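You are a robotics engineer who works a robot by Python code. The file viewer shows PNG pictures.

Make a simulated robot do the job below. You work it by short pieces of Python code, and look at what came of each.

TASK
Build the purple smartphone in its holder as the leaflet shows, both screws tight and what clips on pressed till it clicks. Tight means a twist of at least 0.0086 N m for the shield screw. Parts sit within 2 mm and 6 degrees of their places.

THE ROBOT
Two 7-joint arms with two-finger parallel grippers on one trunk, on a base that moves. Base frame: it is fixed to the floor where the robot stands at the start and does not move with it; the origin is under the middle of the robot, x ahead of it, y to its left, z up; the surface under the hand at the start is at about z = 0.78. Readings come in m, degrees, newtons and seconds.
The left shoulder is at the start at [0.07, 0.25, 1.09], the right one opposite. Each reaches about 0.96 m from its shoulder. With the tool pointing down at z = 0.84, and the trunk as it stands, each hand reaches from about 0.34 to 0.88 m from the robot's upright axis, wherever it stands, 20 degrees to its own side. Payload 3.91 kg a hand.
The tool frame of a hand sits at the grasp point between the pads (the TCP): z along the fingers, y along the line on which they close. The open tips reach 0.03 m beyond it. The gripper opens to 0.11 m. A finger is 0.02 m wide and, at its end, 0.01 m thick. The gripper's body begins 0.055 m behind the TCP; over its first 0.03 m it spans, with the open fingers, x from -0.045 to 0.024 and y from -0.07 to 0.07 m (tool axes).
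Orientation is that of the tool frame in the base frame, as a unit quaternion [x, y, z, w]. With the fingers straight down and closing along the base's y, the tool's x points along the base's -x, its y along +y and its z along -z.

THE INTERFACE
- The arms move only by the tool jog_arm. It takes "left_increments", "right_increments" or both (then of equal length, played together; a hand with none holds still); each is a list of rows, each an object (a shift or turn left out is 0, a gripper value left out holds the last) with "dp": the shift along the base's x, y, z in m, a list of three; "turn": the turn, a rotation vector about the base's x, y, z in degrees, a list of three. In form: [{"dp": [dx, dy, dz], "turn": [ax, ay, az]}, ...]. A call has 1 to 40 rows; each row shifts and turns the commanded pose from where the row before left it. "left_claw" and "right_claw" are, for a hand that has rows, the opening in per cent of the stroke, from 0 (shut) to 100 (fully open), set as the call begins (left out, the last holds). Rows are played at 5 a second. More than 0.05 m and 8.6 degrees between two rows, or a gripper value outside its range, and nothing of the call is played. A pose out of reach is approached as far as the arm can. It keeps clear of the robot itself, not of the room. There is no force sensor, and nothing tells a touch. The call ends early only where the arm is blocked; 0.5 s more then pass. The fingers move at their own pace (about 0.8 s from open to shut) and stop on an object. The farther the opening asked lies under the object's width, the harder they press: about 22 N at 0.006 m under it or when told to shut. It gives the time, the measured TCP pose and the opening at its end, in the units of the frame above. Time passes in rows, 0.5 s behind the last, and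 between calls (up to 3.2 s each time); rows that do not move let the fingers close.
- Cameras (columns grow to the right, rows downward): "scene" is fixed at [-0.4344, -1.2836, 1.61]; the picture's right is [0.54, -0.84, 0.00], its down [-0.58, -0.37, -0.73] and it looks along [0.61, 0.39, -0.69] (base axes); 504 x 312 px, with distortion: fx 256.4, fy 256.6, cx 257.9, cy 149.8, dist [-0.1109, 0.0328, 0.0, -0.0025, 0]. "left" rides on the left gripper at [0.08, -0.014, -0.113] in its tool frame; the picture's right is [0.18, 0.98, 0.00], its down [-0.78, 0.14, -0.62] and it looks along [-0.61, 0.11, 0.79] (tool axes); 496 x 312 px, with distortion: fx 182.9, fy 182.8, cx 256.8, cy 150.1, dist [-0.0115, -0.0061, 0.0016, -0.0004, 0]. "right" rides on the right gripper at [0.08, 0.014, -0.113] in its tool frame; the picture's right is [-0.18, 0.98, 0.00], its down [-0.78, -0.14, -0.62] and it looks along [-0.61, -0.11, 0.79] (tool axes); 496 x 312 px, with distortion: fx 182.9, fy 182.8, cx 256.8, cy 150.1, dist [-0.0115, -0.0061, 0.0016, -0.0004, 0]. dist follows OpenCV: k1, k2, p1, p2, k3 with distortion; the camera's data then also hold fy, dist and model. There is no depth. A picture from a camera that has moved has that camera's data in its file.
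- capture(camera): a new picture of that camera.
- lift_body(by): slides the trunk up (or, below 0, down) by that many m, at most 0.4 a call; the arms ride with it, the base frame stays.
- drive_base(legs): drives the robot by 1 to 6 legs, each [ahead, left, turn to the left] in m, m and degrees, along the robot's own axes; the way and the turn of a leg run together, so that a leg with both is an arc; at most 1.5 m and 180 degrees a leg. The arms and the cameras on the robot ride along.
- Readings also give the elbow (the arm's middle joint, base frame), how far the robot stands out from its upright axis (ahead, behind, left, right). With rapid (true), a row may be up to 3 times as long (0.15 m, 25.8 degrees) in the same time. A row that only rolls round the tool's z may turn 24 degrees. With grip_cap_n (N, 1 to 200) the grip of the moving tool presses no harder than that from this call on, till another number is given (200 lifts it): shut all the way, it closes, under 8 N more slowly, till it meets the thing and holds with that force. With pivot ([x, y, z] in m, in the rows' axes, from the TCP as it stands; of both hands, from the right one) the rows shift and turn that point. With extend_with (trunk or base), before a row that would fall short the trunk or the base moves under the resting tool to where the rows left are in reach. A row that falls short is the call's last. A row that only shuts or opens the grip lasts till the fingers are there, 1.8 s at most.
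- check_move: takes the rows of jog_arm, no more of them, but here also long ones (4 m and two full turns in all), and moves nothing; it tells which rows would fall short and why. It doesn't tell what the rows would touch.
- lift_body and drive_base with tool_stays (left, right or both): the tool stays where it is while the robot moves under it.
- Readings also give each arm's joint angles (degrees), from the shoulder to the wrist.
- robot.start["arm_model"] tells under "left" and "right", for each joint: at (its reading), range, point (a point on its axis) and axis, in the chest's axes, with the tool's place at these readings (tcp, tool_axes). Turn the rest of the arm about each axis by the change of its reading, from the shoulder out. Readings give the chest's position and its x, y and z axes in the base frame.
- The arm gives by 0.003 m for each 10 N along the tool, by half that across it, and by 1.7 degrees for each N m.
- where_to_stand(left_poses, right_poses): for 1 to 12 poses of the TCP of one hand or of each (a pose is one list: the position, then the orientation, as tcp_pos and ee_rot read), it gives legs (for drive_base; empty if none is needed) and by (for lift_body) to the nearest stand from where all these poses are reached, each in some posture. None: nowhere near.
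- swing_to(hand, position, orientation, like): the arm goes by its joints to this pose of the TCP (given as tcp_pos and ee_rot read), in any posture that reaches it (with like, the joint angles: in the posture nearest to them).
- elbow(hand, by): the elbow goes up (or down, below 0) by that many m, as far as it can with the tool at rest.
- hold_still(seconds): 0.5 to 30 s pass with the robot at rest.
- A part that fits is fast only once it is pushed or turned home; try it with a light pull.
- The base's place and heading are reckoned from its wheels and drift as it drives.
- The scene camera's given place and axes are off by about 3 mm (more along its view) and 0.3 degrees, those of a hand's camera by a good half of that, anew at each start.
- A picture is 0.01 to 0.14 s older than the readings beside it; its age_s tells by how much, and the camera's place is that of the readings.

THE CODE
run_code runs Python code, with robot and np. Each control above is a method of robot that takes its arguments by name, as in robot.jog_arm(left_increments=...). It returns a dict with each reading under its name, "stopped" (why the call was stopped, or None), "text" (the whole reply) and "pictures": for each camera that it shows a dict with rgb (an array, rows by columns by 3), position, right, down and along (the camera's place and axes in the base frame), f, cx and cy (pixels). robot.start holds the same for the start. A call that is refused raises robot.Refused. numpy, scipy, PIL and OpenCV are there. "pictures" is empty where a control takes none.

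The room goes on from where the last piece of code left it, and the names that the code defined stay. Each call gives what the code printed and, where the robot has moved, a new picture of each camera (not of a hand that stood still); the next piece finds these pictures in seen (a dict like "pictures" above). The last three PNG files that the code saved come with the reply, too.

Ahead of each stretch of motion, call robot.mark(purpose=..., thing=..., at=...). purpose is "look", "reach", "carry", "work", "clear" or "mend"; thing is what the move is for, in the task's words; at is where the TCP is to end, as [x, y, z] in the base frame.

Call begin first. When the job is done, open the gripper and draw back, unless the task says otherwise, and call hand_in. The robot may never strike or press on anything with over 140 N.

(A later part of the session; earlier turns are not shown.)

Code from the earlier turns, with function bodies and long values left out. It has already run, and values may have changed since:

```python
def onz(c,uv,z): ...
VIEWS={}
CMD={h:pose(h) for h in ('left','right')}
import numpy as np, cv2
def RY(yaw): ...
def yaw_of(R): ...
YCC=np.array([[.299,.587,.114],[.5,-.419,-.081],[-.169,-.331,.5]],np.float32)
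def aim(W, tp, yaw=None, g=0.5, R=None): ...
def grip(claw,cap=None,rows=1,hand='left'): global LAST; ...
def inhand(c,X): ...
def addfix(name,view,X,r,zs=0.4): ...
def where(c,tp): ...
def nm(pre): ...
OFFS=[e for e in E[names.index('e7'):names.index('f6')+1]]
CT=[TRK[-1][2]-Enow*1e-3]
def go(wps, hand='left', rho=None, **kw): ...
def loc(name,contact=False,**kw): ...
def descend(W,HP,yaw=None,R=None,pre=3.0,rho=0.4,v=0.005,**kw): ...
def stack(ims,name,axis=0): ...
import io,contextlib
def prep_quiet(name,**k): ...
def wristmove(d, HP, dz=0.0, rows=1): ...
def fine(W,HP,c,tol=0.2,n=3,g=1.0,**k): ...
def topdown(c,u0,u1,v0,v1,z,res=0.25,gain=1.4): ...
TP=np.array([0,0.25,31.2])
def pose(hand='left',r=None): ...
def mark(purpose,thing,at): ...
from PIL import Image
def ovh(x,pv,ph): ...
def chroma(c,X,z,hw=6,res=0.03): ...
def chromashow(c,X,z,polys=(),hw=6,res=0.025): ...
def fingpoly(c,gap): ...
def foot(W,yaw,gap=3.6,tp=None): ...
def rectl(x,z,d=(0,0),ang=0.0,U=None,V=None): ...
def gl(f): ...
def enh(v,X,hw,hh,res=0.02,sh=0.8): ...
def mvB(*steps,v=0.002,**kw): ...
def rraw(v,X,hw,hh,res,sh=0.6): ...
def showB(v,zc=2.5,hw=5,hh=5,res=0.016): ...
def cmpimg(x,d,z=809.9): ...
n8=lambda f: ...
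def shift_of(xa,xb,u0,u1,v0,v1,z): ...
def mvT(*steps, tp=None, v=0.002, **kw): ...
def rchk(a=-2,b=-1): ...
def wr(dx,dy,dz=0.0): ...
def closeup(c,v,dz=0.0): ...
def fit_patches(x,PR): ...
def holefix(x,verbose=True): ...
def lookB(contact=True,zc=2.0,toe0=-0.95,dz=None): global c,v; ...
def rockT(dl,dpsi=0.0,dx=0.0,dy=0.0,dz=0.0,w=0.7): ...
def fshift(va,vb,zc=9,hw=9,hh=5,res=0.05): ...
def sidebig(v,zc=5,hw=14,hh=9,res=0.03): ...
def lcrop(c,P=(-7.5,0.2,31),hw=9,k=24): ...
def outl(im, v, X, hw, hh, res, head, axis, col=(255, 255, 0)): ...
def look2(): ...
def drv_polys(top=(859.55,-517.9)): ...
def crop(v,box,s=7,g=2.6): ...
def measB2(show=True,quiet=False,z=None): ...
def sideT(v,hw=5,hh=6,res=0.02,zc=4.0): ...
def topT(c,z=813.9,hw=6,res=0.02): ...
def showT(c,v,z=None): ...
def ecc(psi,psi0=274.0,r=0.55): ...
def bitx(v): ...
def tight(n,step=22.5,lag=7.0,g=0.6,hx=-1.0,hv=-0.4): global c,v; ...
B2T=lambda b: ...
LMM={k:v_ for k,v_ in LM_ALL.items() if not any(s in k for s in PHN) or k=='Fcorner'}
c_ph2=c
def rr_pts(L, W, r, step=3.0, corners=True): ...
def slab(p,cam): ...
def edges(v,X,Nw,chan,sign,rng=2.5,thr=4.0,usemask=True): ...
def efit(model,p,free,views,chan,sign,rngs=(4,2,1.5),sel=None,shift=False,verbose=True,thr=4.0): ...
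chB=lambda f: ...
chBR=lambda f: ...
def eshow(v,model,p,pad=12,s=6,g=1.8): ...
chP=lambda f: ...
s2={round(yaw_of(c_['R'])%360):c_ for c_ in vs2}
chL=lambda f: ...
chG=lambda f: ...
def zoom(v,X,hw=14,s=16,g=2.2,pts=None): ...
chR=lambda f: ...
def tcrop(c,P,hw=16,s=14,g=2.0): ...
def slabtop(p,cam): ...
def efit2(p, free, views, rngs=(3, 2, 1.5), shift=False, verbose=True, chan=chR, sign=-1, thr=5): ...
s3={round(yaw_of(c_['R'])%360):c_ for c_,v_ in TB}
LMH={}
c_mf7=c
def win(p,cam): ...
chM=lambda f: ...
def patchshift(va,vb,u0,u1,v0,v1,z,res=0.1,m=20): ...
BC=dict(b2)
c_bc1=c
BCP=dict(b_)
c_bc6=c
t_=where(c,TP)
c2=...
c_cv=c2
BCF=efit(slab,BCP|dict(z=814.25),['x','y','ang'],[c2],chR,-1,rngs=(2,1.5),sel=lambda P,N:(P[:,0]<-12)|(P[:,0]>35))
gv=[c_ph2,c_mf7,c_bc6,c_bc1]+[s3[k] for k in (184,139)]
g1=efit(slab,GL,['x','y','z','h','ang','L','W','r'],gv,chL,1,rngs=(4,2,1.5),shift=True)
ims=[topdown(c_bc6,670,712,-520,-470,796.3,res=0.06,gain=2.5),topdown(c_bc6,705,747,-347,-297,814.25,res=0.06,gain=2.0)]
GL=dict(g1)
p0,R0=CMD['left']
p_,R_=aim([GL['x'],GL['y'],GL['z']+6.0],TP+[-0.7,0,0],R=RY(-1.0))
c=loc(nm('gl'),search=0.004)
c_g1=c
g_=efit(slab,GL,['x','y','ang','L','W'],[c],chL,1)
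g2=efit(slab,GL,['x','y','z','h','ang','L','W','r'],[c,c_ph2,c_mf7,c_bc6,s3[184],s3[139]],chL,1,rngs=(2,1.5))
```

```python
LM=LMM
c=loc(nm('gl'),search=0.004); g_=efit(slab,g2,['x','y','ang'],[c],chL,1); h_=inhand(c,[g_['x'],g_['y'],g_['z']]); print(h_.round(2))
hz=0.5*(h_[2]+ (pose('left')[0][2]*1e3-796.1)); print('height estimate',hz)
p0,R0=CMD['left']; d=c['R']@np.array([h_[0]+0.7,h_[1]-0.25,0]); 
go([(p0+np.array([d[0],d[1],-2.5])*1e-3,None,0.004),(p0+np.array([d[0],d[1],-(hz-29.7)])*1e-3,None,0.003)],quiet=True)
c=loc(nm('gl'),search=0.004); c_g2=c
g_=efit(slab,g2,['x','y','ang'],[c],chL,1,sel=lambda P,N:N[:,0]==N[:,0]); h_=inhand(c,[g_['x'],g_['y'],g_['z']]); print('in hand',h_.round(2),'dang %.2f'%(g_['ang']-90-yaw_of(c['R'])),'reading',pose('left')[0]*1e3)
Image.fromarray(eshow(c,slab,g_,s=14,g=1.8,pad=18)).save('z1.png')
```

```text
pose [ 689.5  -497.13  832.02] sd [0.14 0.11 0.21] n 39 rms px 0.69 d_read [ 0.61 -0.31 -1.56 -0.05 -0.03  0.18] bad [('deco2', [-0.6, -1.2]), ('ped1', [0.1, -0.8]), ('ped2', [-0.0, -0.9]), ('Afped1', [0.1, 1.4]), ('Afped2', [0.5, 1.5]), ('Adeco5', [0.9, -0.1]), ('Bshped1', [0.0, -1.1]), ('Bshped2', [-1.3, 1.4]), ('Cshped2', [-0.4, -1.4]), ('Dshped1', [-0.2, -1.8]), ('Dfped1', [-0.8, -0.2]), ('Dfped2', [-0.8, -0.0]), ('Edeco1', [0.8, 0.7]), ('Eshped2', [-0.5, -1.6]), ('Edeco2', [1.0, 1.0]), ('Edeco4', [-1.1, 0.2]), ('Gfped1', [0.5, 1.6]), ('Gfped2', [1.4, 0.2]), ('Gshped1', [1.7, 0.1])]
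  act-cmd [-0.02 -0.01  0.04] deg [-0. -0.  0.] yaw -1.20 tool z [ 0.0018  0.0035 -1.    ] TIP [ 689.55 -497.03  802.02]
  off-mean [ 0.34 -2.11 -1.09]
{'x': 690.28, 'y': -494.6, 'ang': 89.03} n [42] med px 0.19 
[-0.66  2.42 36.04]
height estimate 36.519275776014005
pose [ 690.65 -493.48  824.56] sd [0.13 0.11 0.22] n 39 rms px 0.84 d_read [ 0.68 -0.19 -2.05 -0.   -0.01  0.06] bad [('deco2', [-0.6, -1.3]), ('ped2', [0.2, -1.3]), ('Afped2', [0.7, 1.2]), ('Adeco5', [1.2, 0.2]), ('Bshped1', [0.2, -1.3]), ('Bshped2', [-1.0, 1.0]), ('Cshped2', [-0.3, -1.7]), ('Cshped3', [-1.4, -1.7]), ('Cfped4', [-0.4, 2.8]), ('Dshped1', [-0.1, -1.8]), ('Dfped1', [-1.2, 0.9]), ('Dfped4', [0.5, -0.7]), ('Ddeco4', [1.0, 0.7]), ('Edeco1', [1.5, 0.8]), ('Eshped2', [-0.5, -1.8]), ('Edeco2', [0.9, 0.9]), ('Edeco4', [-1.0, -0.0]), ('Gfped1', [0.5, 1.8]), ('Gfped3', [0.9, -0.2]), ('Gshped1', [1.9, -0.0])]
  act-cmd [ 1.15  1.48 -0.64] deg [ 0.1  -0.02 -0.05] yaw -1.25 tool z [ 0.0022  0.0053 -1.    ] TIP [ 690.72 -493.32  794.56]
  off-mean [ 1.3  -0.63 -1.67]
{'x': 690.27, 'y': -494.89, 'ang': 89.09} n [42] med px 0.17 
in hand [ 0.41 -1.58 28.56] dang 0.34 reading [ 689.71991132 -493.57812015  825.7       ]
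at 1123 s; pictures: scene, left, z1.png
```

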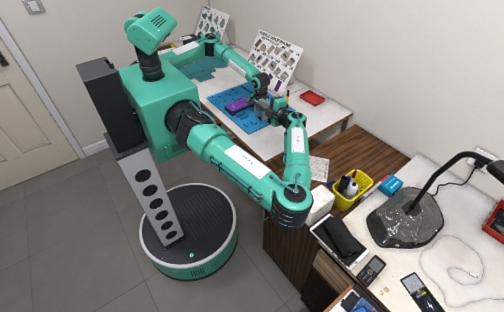

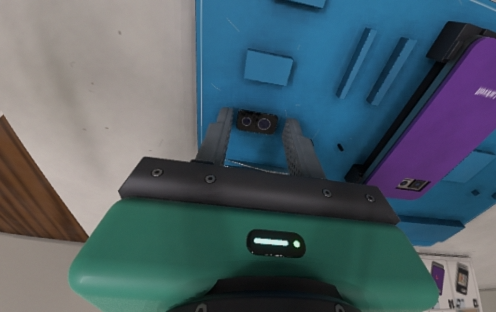

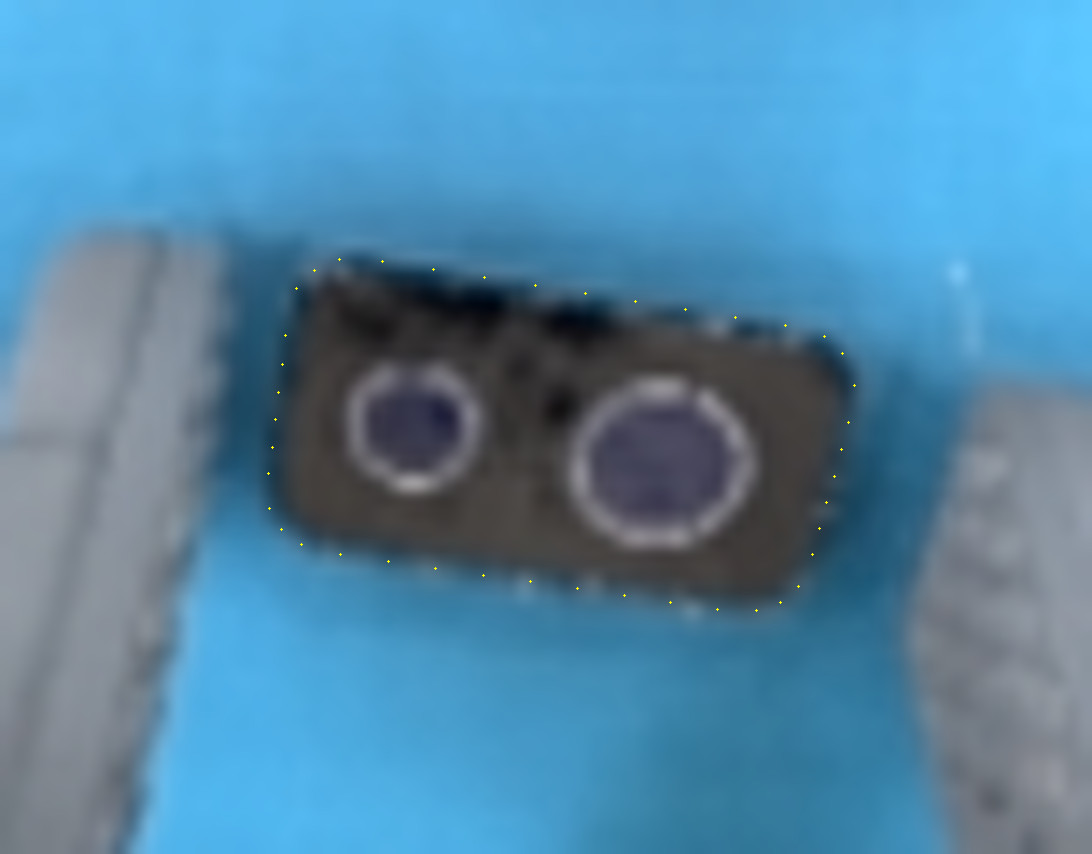

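```python
wristmove([-0.2,-1.4],TP)
c=prep_quiet(nm('gl'),search=0.004)
g_=efit(slab,g2,['x','y','ang'],[c],chL,1); h_=inhand(c,[g_['x'],g_['y'],g_['z']]); print('in hand',h_.round(2),'reading',pose('left')[0]*1e3)
if abs(h_[1]-0.25)<1.2 and 27.5<h_[2]<29.8:
    grip(29,200,rows=2)
    c=prep_quiet(nm('gl'),search=0.004,contact=True); c_g3=c
    g_=efit(slab,g2,['x','y','ang'],[c],chL,1,sel=lambda P,N:np.abs(N[:,0])<0.5); print('in hand',inhand(c,[g_['x'],g_['y'],g_['z']]).round(2),np.degrees(c['R'][:2,2]).round(2))
Image.fromarray(eshow(c,slab,g_,s=14,g=1.8,pad=18)).save('z1.png')
```

```text
{'x': 690.19, 'y': -494.81, 'ang': 89.07} n [39] med px 0.24 
in hand [-0.3   0.91 28.33] reading [ 689.38075801 -495.06639937  824.4       ]
t=1124.2 gap 0.0352 None
{'x': 691.48, 'y': -319.5, 'ang': 92.12} n [0] med px nan 
in hand [  2.27 175.59  26.49] [ 0.02 -0.26]
at 1124 s; pictures: scene, left, z1.png
```

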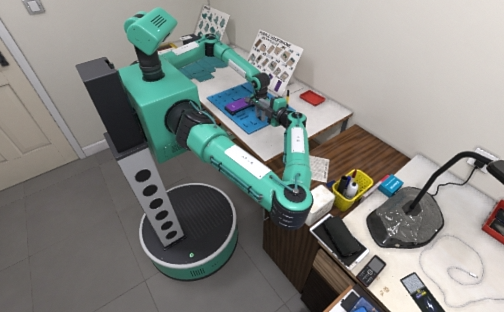

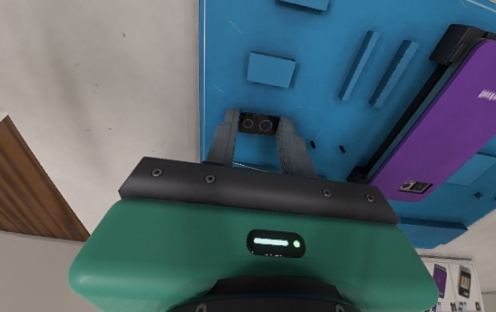

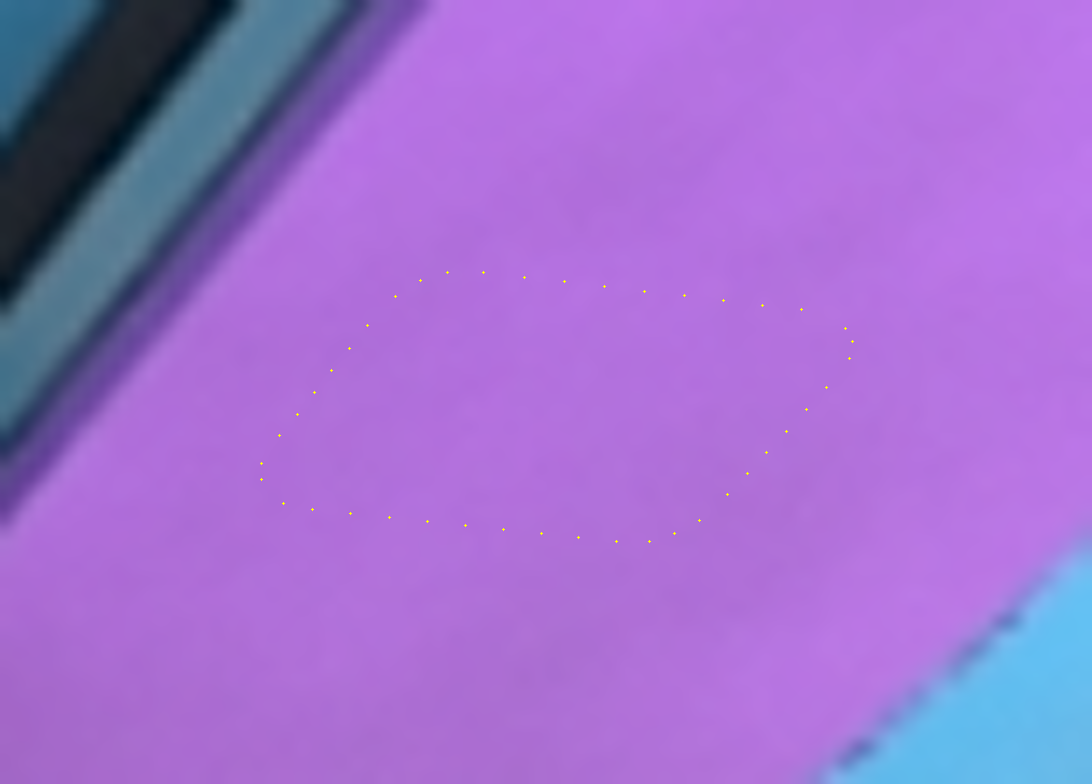

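```python
def rings(p,cam):
    P=[];N=[]
    for a0,r_ in ((p['a1'],p['r1']),(p['a2'],p['r2'])):
        for t in np.linspace(0,2*np.pi,25)[:-1]: P.append((a0+r_*np.cos(t),p['b']+r_*np.sin(t))); N.append((np.cos(t),np.sin(t)))
    P=np.array(P);N=np.array(N); a=np.radians(p['ang']); R2=np.array([[np.cos(a),-np.sin(a)],[np.sin(a),np.cos(a)]])
    return np.c_[P@R2.T+[p['x'],p['y']],np.full(len(P),p['z'])],np.c_[N@R2.T,np.zeros(len(P))],P,N
RG=dict(x=690.0,y=-494.6,z=796.1,ang=89.1,a1=6.6,a2=-9.5,r1=6.1,r2=4.5,b=0.0)
def ringfit(v_,p,free=('x','y','ang')):
    m=v_.pop('mask',None)
    try: return efit(rings,p,list(free),[v_],chM,-1,rngs=(2,1.2))
    finally:
        if m is not None: v_['mask']=m
for v_ in (c_g1,c_g2):
    o_=efit(slab,g2,['x','y','ang'],[v_],chL,1)
    r_=ringfit(v_,RG|dict(x=o_['x'],y=o_['y'],ang=o_['ang']),('a1','a2','b','r1','r2'))
RG=r_
r3=ringfit(c_g3,RG|dict(x=690.2,y=-494.9)); hG=inhand(c_g3,[r3['x'],r3['y'],r3['z']]); print('in hand',hG.round(2),'dang %.2f'%(r3['ang']-90-yaw_of(c_g3['R'])),'reading',pose('left')[0]*1e3,c_g3['p']*1e3)
Image.fromarray(eshow(c_g3,rings,r3,s=14,g=1.8,pad=22)).save('z1.png')
```

```text
{'x': 690.28, 'y': -494.59, 'ang': 89.02} n [42] med px 0.20 
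{'a1': 6.44, 'a2': -9.59, 'b': 0.05, 'r1': 6.05, 'r2': 4.53} n [48] med px 0.05 
{'x': 690.27, 'y': -494.89, 'ang': 89.09} n [42] med px 0.17 
{'a1': 6.69, 'a2': -9.22, 'b': -0.04, 'r1': 6.05, 'r2': 4.49} n [48] med px 0.13 
{'x': 689.94, 'y': -495.16, 'ang': 91.16} n [48] med px 0.12 
in hand [-0.44 -0.06 27.16] dang 2.55 reading [ 689.40738738 -494.21241408  824.6       ] [ 689.49275584 -494.97356549  823.26306453]
at 1124 s; pictures: z1.png
```

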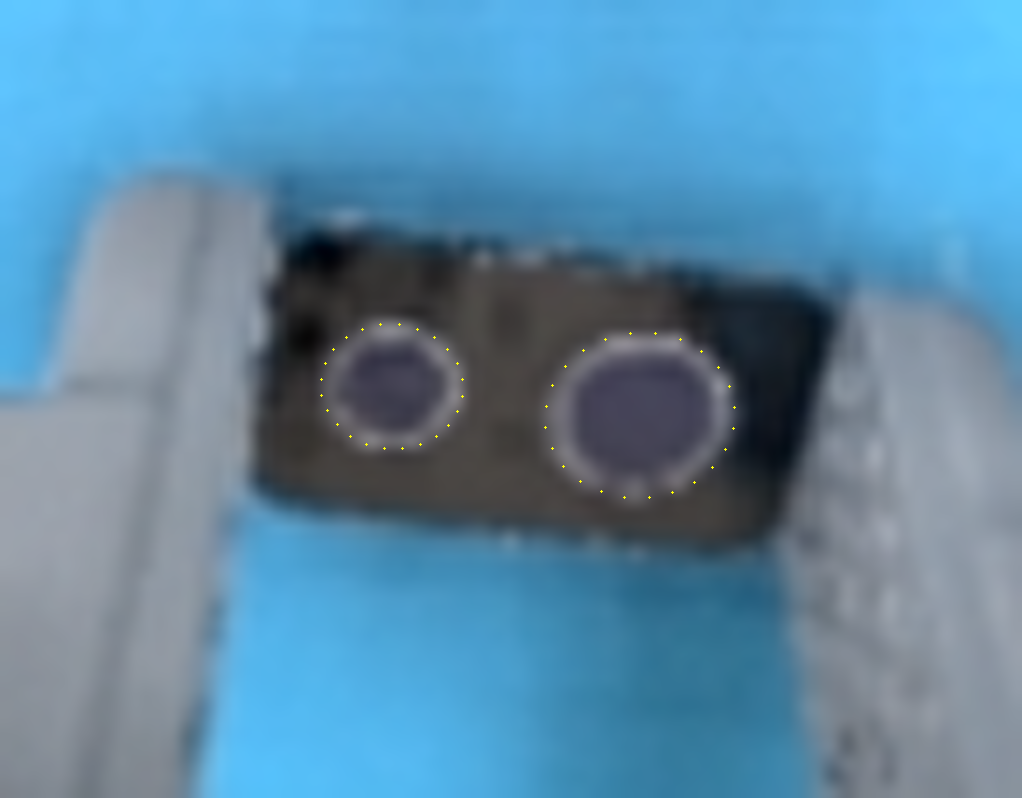

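```python
mark('mend','camera glass',CMD['left'][0])
grip(36,200,rows=1)
c=prep_quiet(nm('gl'),search=0.004); c_g4=c
r4=ringfit(c,RG|dict(x=690.1,y=-495.0,ang=90)); o_=efit(slab,g2|dict(x=r4['x'],y=r4['y'],ang=r4['ang']),['x','ang'],[c],chL,1,sel=lambda P,N:np.abs(N[:,0])<0.5,rngs=(2,1.5))
print('in hand',inhand(c,[r4['x'],r4['y'],r4['z']]).round(2),'dang %.2f'%(r4['ang']-90-yaw_of(c['R'])),'reading',pose('left')[0]*1e3,c['p']*1e3)
stack([tcrop(c_g3,[0,0,28],hw=30,s=14)[0],tcrop(c,[0,0,28],hw=30,s=14)[0]],'z1.png',axis=1)
```

```text
t=1124.8 gap 0.0392 None
{'x': 689.94, 'y': -495.19, 'ang': 88.66} n [48] med px 0.06 
{'x': 689.98, 'ang': 89.29} n [22] med px 0.18 
in hand [ 0.2  -0.18 28.04] dang -0.38 reading [ 689.56642316 -494.36960065  824.8       ] [ 690.18044937 -494.82809358  824.14171891]
at 1125 s; pictures: scene, left, z1.png
```

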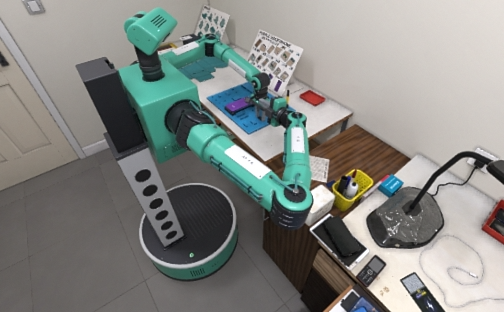

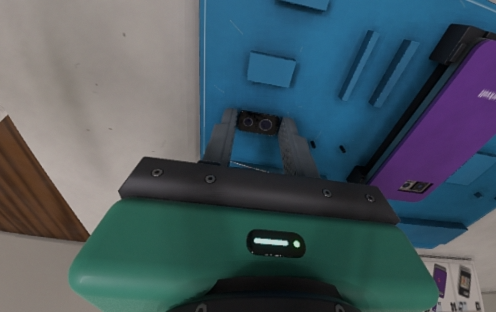

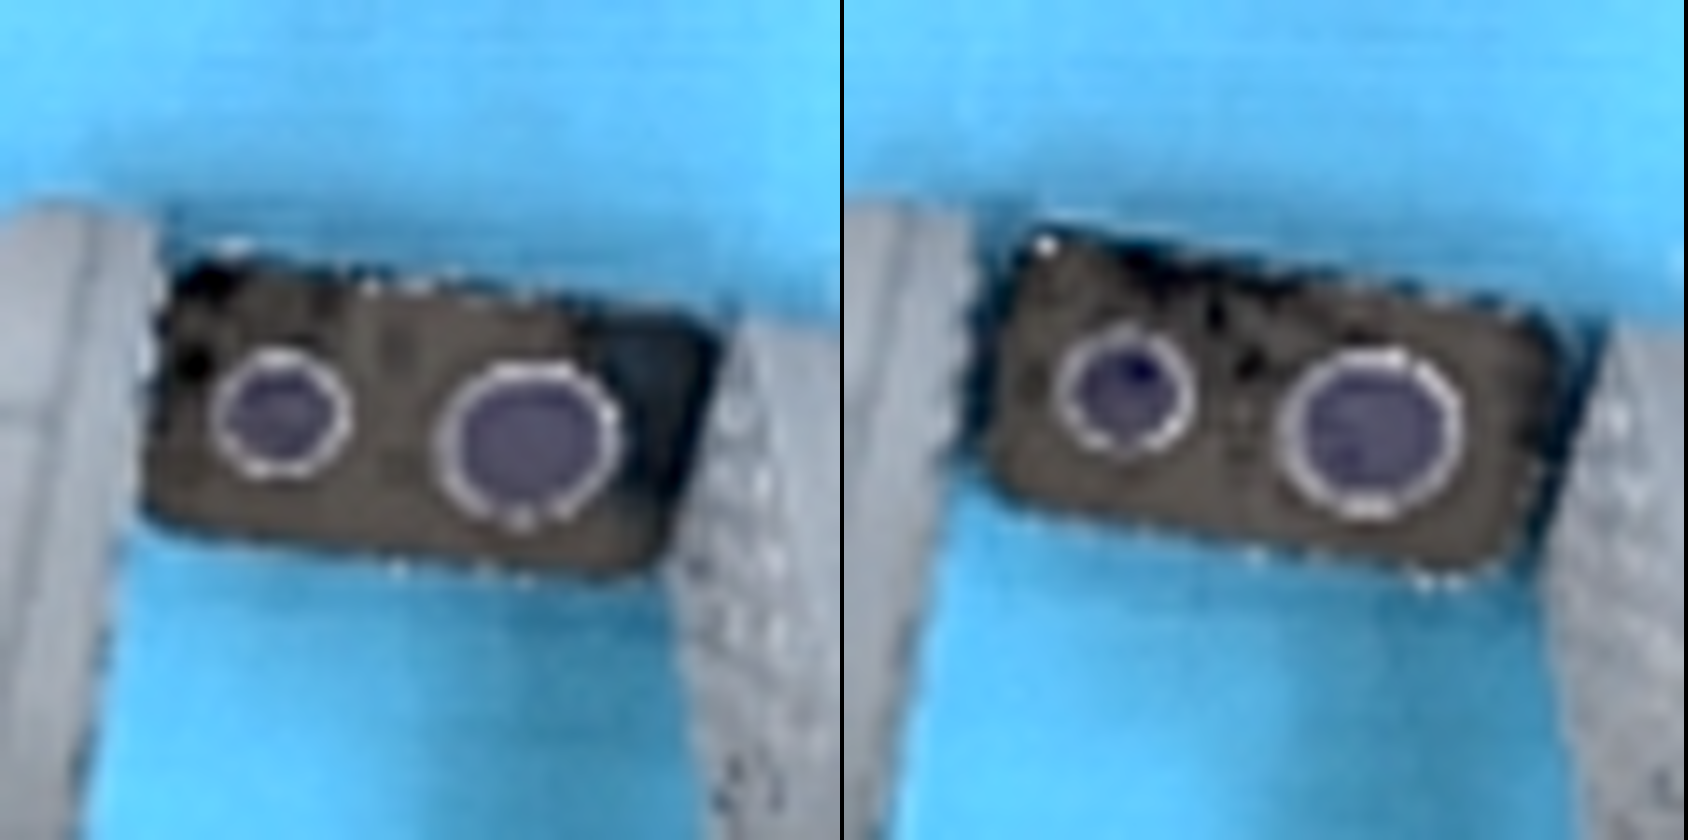

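```python
p0,R0=CMD['left']; go([(p0+np.array([0,-0.0002,0.0009]),None,0.003)],quiet=True)
c=prep_quiet(nm('gl'),search=0.004); r4=ringfit(c,r4); h0=inhand(c,[r4['x'],r4['y'],r4['z']]); print('in hand',h0.round(2),'reading',pose('left')[0]*1e3); c_g5=c
grip(29,5,rows=3)
c=prep_quiet(nm('gl'),search=0.004,contact=True); c_g6=c; r5=ringfit(c,r4)
print('in hand',inhand(c,[r5['x'],r5['y'],r5['z']]).round(2),'dang %.2f'%(r5['ang']-90-yaw_of(c['R'])),'reading',pose('left')[0]*1e3,c['p']*1e3,np.degrees(c['R'][:2,2]).round(2))
stack([tcrop(c_g5,[0,0,28],hw=30,s=14)[0],tcrop(c,[0,0,28],hw=30,s=14)[0]],'z1.png',axis=1)
```

```text
{'x': 689.9, 'y': -495.22, 'ang': 89.02} n [48] med px 0.08 
in hand [ 0.17  0.1  29.29] reading [ 688.23533052 -493.87141156  826.2       ]
t=1126.5 gap 0.0358 None
{'x': 689.95, 'y': -495.21, 'ang': 88.18} n [48] med px 0.04 
in hand [ 1.02 -0.18 28.56] dang -0.81 reading [ 689.00018165 -494.878885    826.4       ] [ 691.01406313 -495.00051085  824.65586841] [-0.08 -0.08]
at 1127 s; pictures: scene, left, z1.png
```

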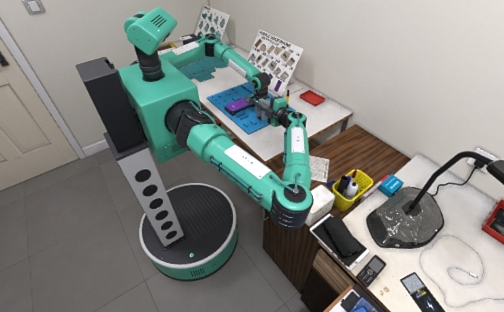

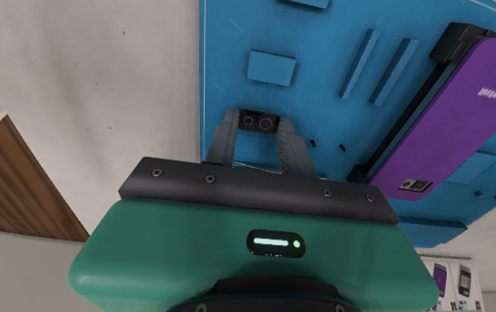

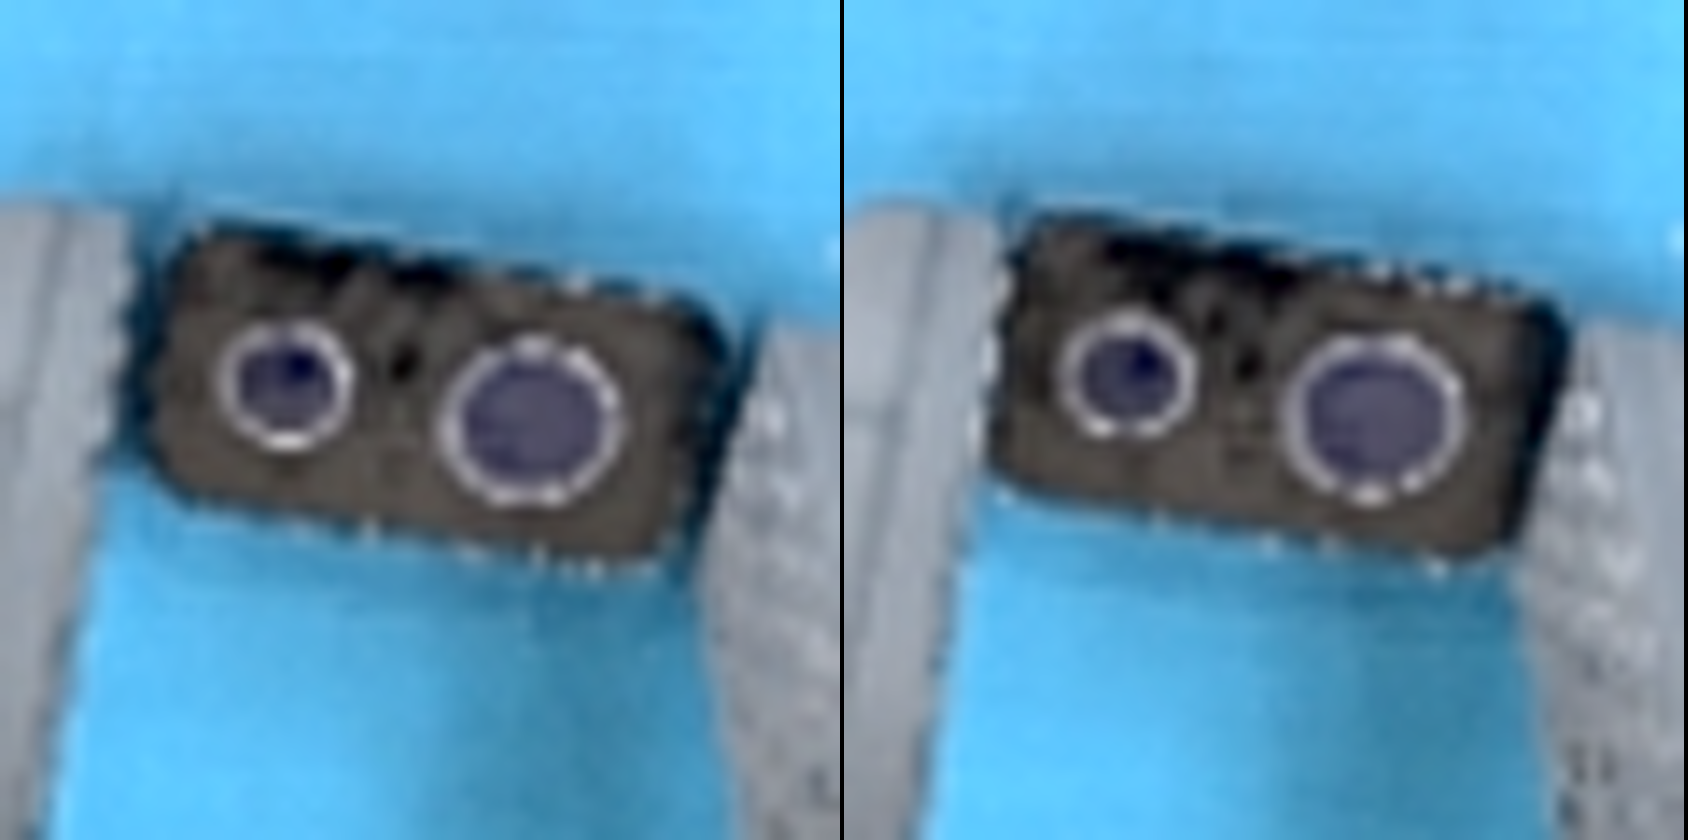

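```python
HO=dict(a0=45.5,a1=62.5,b0=12.5,w=32.0)
res_=[]
for v_ in (c_bc1,s2[274],s2[71],s2[49],s2[94]):
    o_=efit(slab,BC,['x','y','ang'] if v_ is not c_bc1 else ['x','y','z','ang'],[v_],chR,-1,verbose=False)
    w_=efit(win,HO|{k:o_[k] for k in ('x','y','z','ang')},['a0','a1','b0','w'],[v_],chR,-1,rngs=(2,1.5))
w_=efit(win,HO|{k:BCF[k] for k in ('x','y','z','ang')},['a0','b0','w'],[c_cv],lambda f:(f[...,2]-f[...,1]).astype(float),-1,rngs=(2,1.5),sel=lambda P,N:N[:,0]>-0.5)
hG=np.array([0.6,0.15,29.3]); dA=-0.4
a=np.radians(BCF['ang']); HC=np.array([BCF['x'],BCF['y']])+np.array([[np.cos(a),-np.sin(a)],[np.sin(a),np.cos(a)]])@[54.0,12.6]; print(HC)
mark('carry','camera glass',np.array([HC[0]*1e-3,HC[1]*1e-3,0.8455]))
p0,R0=CMD['left']; pT,RT=aim([HC[0],HC[1],816.2+9],hG,R=RY(BCF['ang']-dA),g=1)
go([(p0+np.array([0,0,0.005]),None,0.005),(p0+np.array([0.002,0.008,0.036]),None,0.03),(np.array([0.712,-0.400,0.868]),RT),(pT+[-0.001,-0.006,0.007],RT,0.03),(pT,RT,0.006)],rho=0)
c=loc(nm('gl'),search=0.004); c_g7=c
b_=efit(slab,BCF,['x','y','z','ang'],[c],chR,-1,rngs=(3,2,1.5))
X=where(c,hG); r6=ringfit(c,RG|dict(x=X[0],y=X[1],z=X[2],ang=yaw_of(c['R'])+90)); print('in hand',inhand(c,[r6['x'],r6['y'],r6['z']]).round(2),c['gap'])
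Image.fromarray(eshow(c,slab,b_,s=6,g=1.6,pad=15)).save('z1.png')
```

```text
{'a0': 45.74, 'a1': -1.52, 'b0': 13.24, 'w': 31.62} n [19] med px 0.05 
{'a0': 44.78, 'a1': 61.09, 'b0': 13.92, 'w': 31.27} n [60] med px 0.04 
{'a0': 44.73, 'a1': 60.97, 'b0': 13.73, 'w': 31.24} n [60] med px 0.04 
{'a0': 45.21, 'a1': 61.39, 'b0': 13.97, 'w': 30.92} n [60] med px 0.06 
{'a0': 44.69, 'a1': 61.12, 'b0': 13.73, 'w': 31.28} n [60] med px 0.06 
{'a0': 45.76, 'b0': 13.29, 'w': 32.08} n [22] med px 0.02 
[ 727.19525791 -322.50355078]
t=1129.1 p [ 0.7302 -0.322   0.8528] err mm [ 2.4  0.6 -1.7] deg [-0.13  0.1  -0.12] gap 0.0358 q [96.5, 36.1, -103.6, 105.3, -87.4, 79.1, -111.6]
no landmarks
  act-cmd [ 4.11 -0.59 -2.19] deg [-0.06  0.12 -0.07] yaw -0.88 tool z [-0.0022 -0.0011 -1.    ] TIP [ 731.84 -323.28  822.31]
  off-mean [ 4.11 -0.59 -2.19]
{'x': 678.26, 'y': -335.01, 'z': 813.31, 'ang': -1.22} n [62] med px 0.07 
{'x': 731.23, 'y': -323.39, 'ang': 88.32} n [48] med px 0.07 
in hand [ 0.61 -0.12 29.3 ] 0.0358
at 1129 s; pictures: scene, left, z1.png
```

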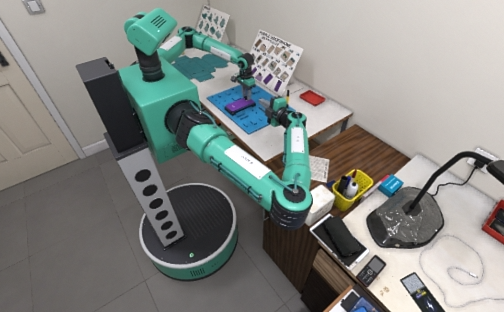

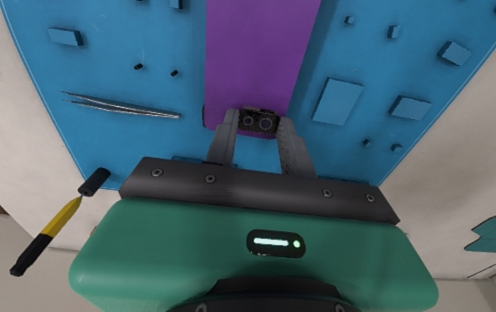

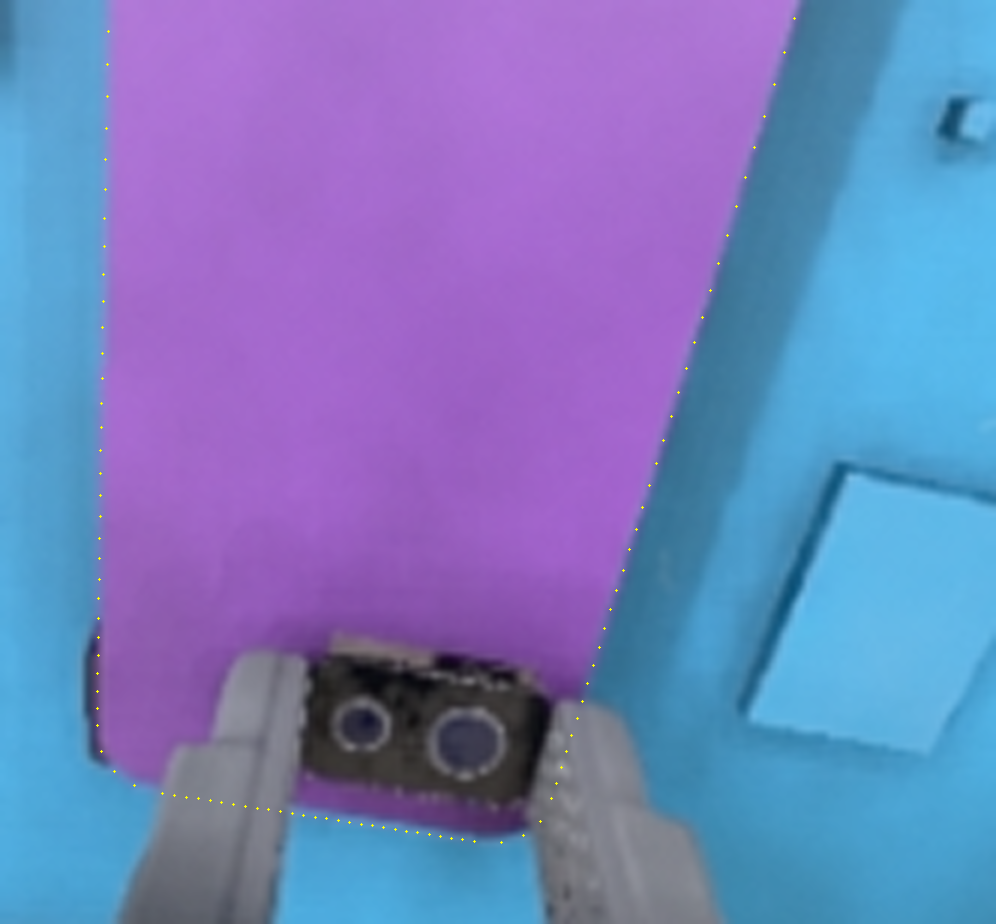

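```python
print('reading',pose('left')[0]*1e3)
for nme,L_ in (('LMM',LMM),('LMH',LMH),('ALL',LMM|LMH)):
    LM=L_
    with contextlib.redirect_stdout(io.StringIO()): cc=loc(nm('gl'),search=0.008,sync=False,contact=True)
    print(nme,(cc['p']*1e3).round(2),len(cc['obs']),np.degrees(cc['R'][:2,2]).round(2),round(yaw_of(cc['R']),2),end=' '); bb=efit(slab,BCF|dict(x=BCF['x']+(cc['p'][0]*1e3-726.6)),['x','y','z','ang'],[cc],chR,-1,rngs=(3,2,1.5))
chPu=lambda f:(f[...,2]-f[...,1]).astype(float)
m=c.pop('mask'); 
w_=efit(win,HO|dict(a0=45.2,b0=13.5,w=31.5)|{k:b_[k] for k in ('x','y','z','ang')},['a0'],[c],chPu,-1,rngs=(3,1.5),sel=lambda P,N:N[:,0]>0.5); c['mask']=m
im=topdown(c,705,765,-350,-290,b_['z'],res=0.06,gain=2.2); Image.fromarray(im).save('z1.png')
```

```text
reading [ 730.17494599 -322.03803688  852.8       ]
LMM [ 729.99 -324.05  853.79] 1 [-0.14 -0.11] -0.93 {'x': 676.78, 'y': -335.79, 'z': 814.79, 'ang': -1.27} n [73] med px 0.08 
LMH [ 728.2  -322.66  853.31] 9 [-0.16 -0.06] -1.0 {'x': 674.93, 'y': -334.31, 'z': 814.33, 'ang': -1.34} n [73] med px 0.06 
ALL [ 728.85 -322.46  853.79] 10 [-0.16 -0.13] -0.74 {'x': 675.63, 'y': -334.41, 'z': 814.83, 'ang': -1.09} n [73] med px 0.06 
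{'a0': 43.4} n [14] med px 0.09
at 1129 s; pictures: z1.png
```

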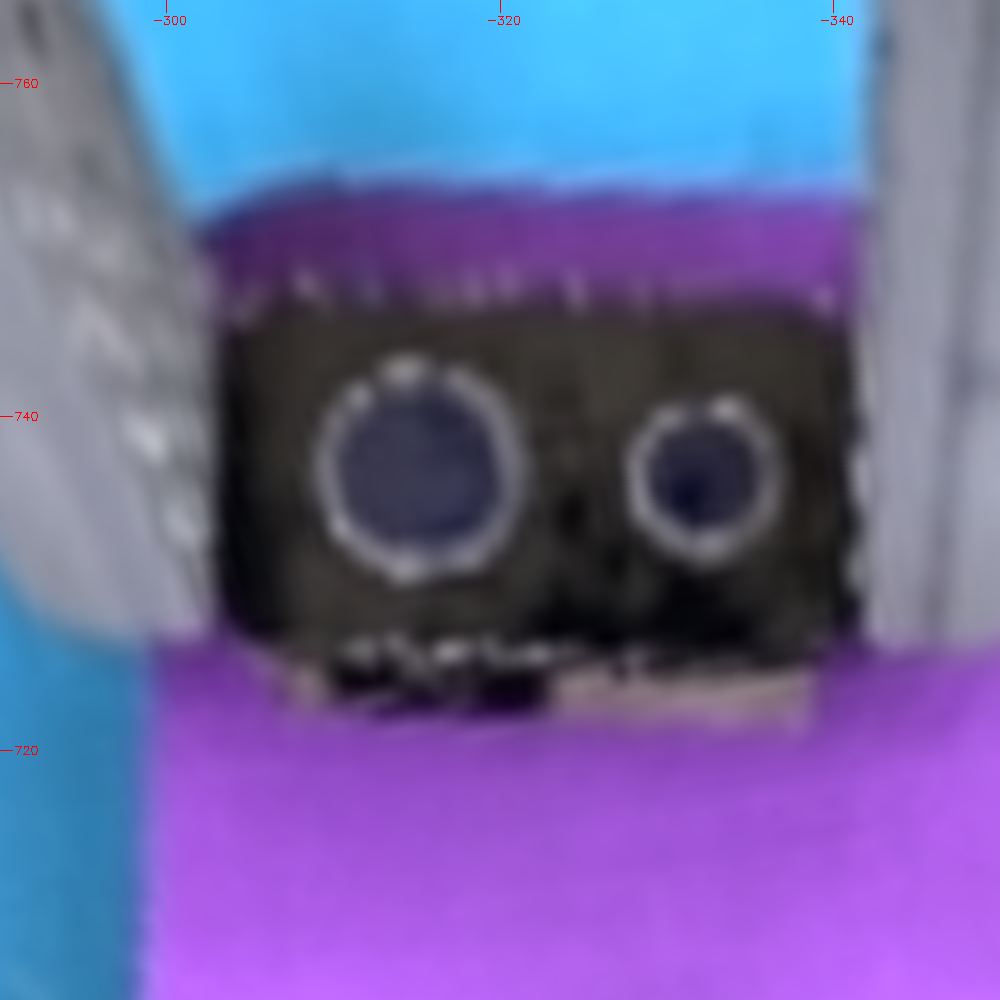

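```python
vname=[k for k,v_ in VIEWS.items() if v_ is c_g7][0]
LMJ={}; LM=LMJ
g=cv2.GaussianBlur(c_g7['f32']@YCC[0],(0,0),0.8); m=(1-cv2.dilate(c_g7['mask'],np.ones((13,13),np.uint8))).astype(np.uint8); m[:12]=0; m[:,:10]=0; m[:,-10:]=0; m[175:]=0; m[95:,195:320]=0
pts=cv2.goodFeaturesToTrack(g,300,0.004,7,mask=m,blockSize=5).reshape(-1,2); k_=0
for uv in pts:
    X=onz(c_g7,uv,0.7915)*1e3
    if not(600<X[0]<790 and -535<X[1]<-140) or -385<X[1]<-280: continue
    k_+=1; addfix('J%d'%k_,vname,X,5.0,zs=1.0); LM['J%d'%k_]['sig']=0.1; c_g7['obs'].pop('J%d'%k_,None)
    if k_>=30: break
print(len(LMJ))
c=loc(nm('gl'),search=0.008,contact=True); print((c['p']-c_g7['p'])*1e3)
hG=np.array([0.6,0.05,29.3]); ZC=813.31; HJ=np.array([730.25,-322.85]); BCJ=dict(b_)
OFFS.extend([(c['p']-CT[0])*1e3]*8)
Rt=RY(-1.22+0.45)
c=descend([HJ[0],HJ[1],ZC+1.9+2.4],hG,R=Rt,rho=0.0)
bb=efit(slab,BCJ,['x','y','z','ang'],[c],chR,-1,rngs=(2,1.5))
Image.fromarray(topdown(c,705,765,-350,-290,ZC,res=0.06,gain=2.2)).save('z1.png')
```

```text
30
pose [ 731.89 -323.22  852.31] sd [0.09 0.11 0.07] n 30 rms px 0.01 d_read [ 1.43 -1.03 -0.94  0.01 -0.01  0.05] bad []
  act-cmd [-0.01  0.03  0.  ] deg [-0.01 -0.   -0.  ] yaw -0.88 tool z [-0.0021 -0.0013 -1.    ] TIP [ 731.83 -323.26  822.31]
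  off-mean [ 4.1  -0.56 -2.19]
[-0.00904633  0.03089651  0.00169071]
pose [ 730.28 -323.39  846.93] sd [0.12 0.13 0.09] n 30 rms px 0.26 d_read [ 2.39 -0.74 -1.38  0.03 -0.11 -0.01] bad [('J28', [-1.4, -0.4])]
  act-cmd [-0.6  -0.5   0.02] deg [-0.04 -0.06 -0.09] yaw -0.92 tool z [ 0.     -0.0014 -1.    ] TIP [ 730.28 -323.43  816.93]
  off-mean [-0.6  -0.5   0.02]
   -> point [ 729.68 -323.37  817.63] err [-0.57 -0.52  0.02] in tool [ 0.56 -0.53 -0.02] gap 0.0358
{'x': 678.55, 'y': -334.93, 'z': 813.45, 'ang': -1.32} n [72] med px 0.07
at 1130 s; pictures: scene, left, z1.png
```

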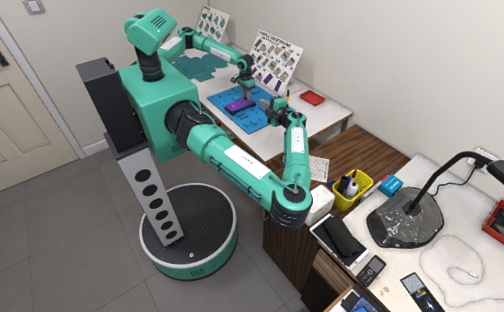

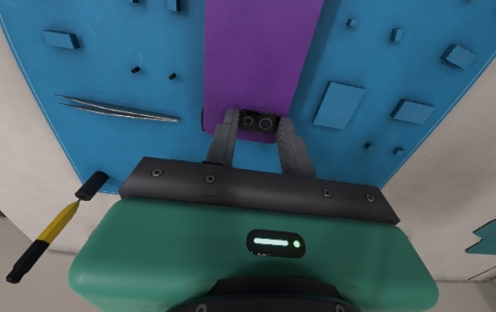

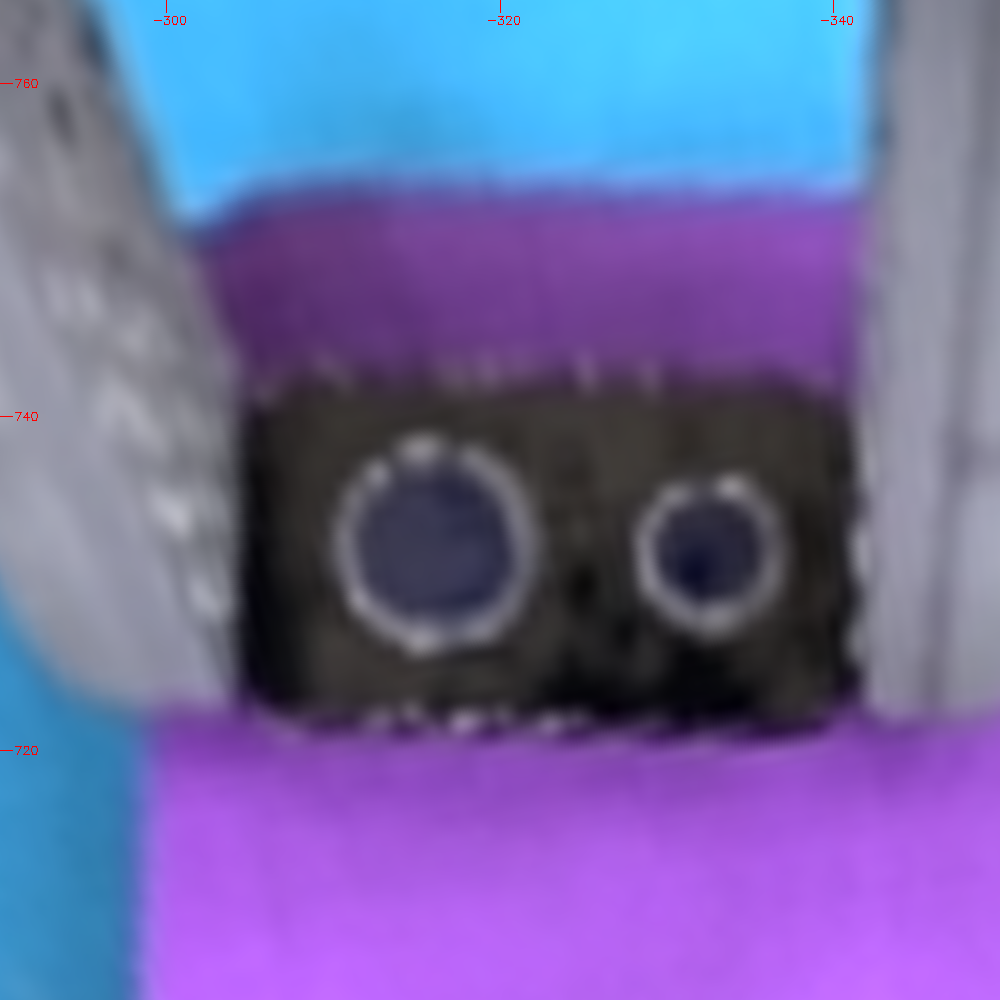

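```python
WG=np.array([HJ[0]+0.1,HJ[1],817.3])
c=fine(WG,hG,c,tol=0.35,n=2,g=0.9)
e=where(c,hG)-WG; print(e.round(2),'tips',where(c,TP)[2].round(2))
if np.hypot(*e[:2])<0.55:
    p0,R0=CMD['left']; go([(p0+np.array([0,0,-(where(c,TP)[2]-ZC+0.5)*1e-3]),None,0.0012)],quiet=True)
    c=loc(nm('s'),n=6,contact=True); print(where(c,hG).round(2),(where(c,hG)-WG).round(2),'tips',where(c,TP)[2].round(2),c['gap'])
    X=where(c,hG); r6=ringfit(c,RG|dict(x=X[0],y=X[1],z=X[2],ang=yaw_of(c['R'])+90)); print('in hand',inhand(c,[r6['x'],r6['y'],r6['z']]).round(2))
Image.fromarray(topdown(c,705,765,-350,-290,ZC,res=0.06,gain=2.2)).save('z1.png')
```

```text
wrist [0.6  0.47] -> err [ 0.06 -0.25  0.69] gap 0.0358 q [  96.1   36.  -103.9  105.6  -88.4   78.7 -111.1]
[ 0.06 -0.25  0.69] tips 816.1
pose [ 731.14 -322.51  844.85] sd [0.1  0.13 0.09] n 29 rms px 0.39 d_read [ 2.52 -0.63 -1.11  0.06 -0.02  0.  ] bad [('J18', [1.9, 0.7]), ('J22', [0.8, 0.5]), ('J30', [1.1, 0.6])]
  act-cmd [0.3  0.71 0.84] deg [0.03 0.09 0.  ] yaw -0.90 tool z [ 0.0042  0.0028 -1.    ] TIP [ 731.27 -322.43  814.85]
  off-mean [-0.26 -0.03  1.23]
[ 730.66 -322.37  815.55] [ 0.31  0.48 -1.75] tips 813.65 0.0358
{'x': 730.68, 'y': -322.52, 'ang': 88.28} n [48] med px 0.09 
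in hand [ 0.59 -0.1  29.3 ]
at 1132 s; pictures: scene, z1.png
```

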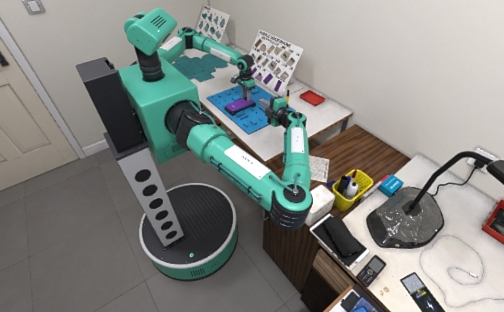

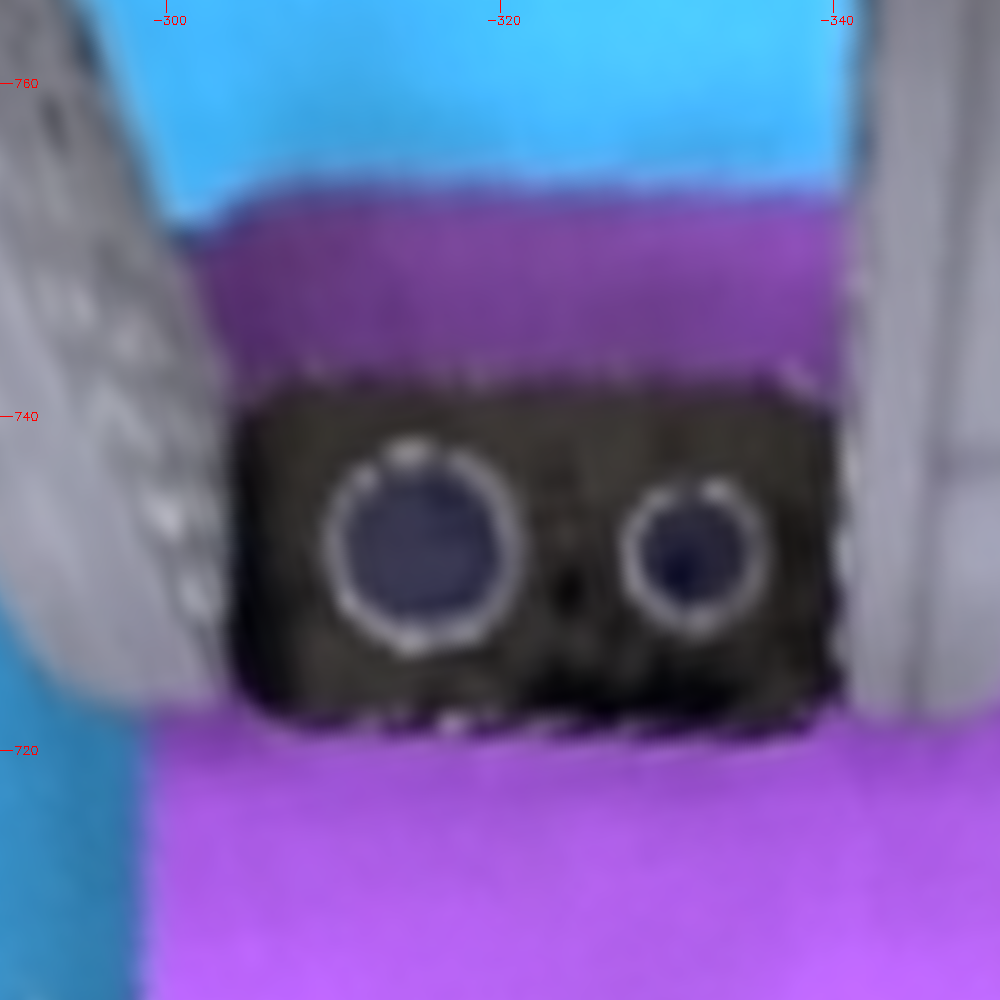

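```python
grip(37,200,rows=1)
p0,R0=CMD['left']; go([(p0+np.array([0,0,0.007]),None,0.004)],quiet=True)
c=loc(nm('gl'),n=8); c_g8=c; print('tips',where(c,TP).round(2))
bb=efit(slab,BCJ,['x','y','z','ang'],[c],chR,-1,rngs=(2,1.5))
r7=ringfit(c,r6|dict(z=815.3))
Image.fromarray(topdown(c,705,765,-350,-290,ZC,res=0.06,gain=2.2)).save('z1.png')
```

```text
t=1132.1 gap 0.0405 None
pose [ 731.12 -321.62  851.55] sd [0.12 0.15 0.11] n 26 rms px 0.32 d_read [ 1.94 -0.67 -0.51 -0.07 -0.07  0.01] bad [('J23', [-1.3, -0.2]), ('J27', [-1.0, -0.3])]
  act-cmd [-0.02  0.89 -0.3 ] deg [-0.08 -0.03 -0.06] yaw -0.96 tool z [ 0.0048  0.0015 -1.    ] TIP [ 731.26 -321.57  821.55]
  off-mean [-0.29  0.86  0.93]
tips [ 731.27 -321.32  820.35]
{'x': 678.68, 'y': -334.95, 'z': 813.21, 'ang': -1.49} n [73] med px 0.12 
{'x': 730.1, 'y': -322.89, 'ang': 88.7} n [48] med px 0.07
at 1133 s; pictures: scene, left, z1.png
```

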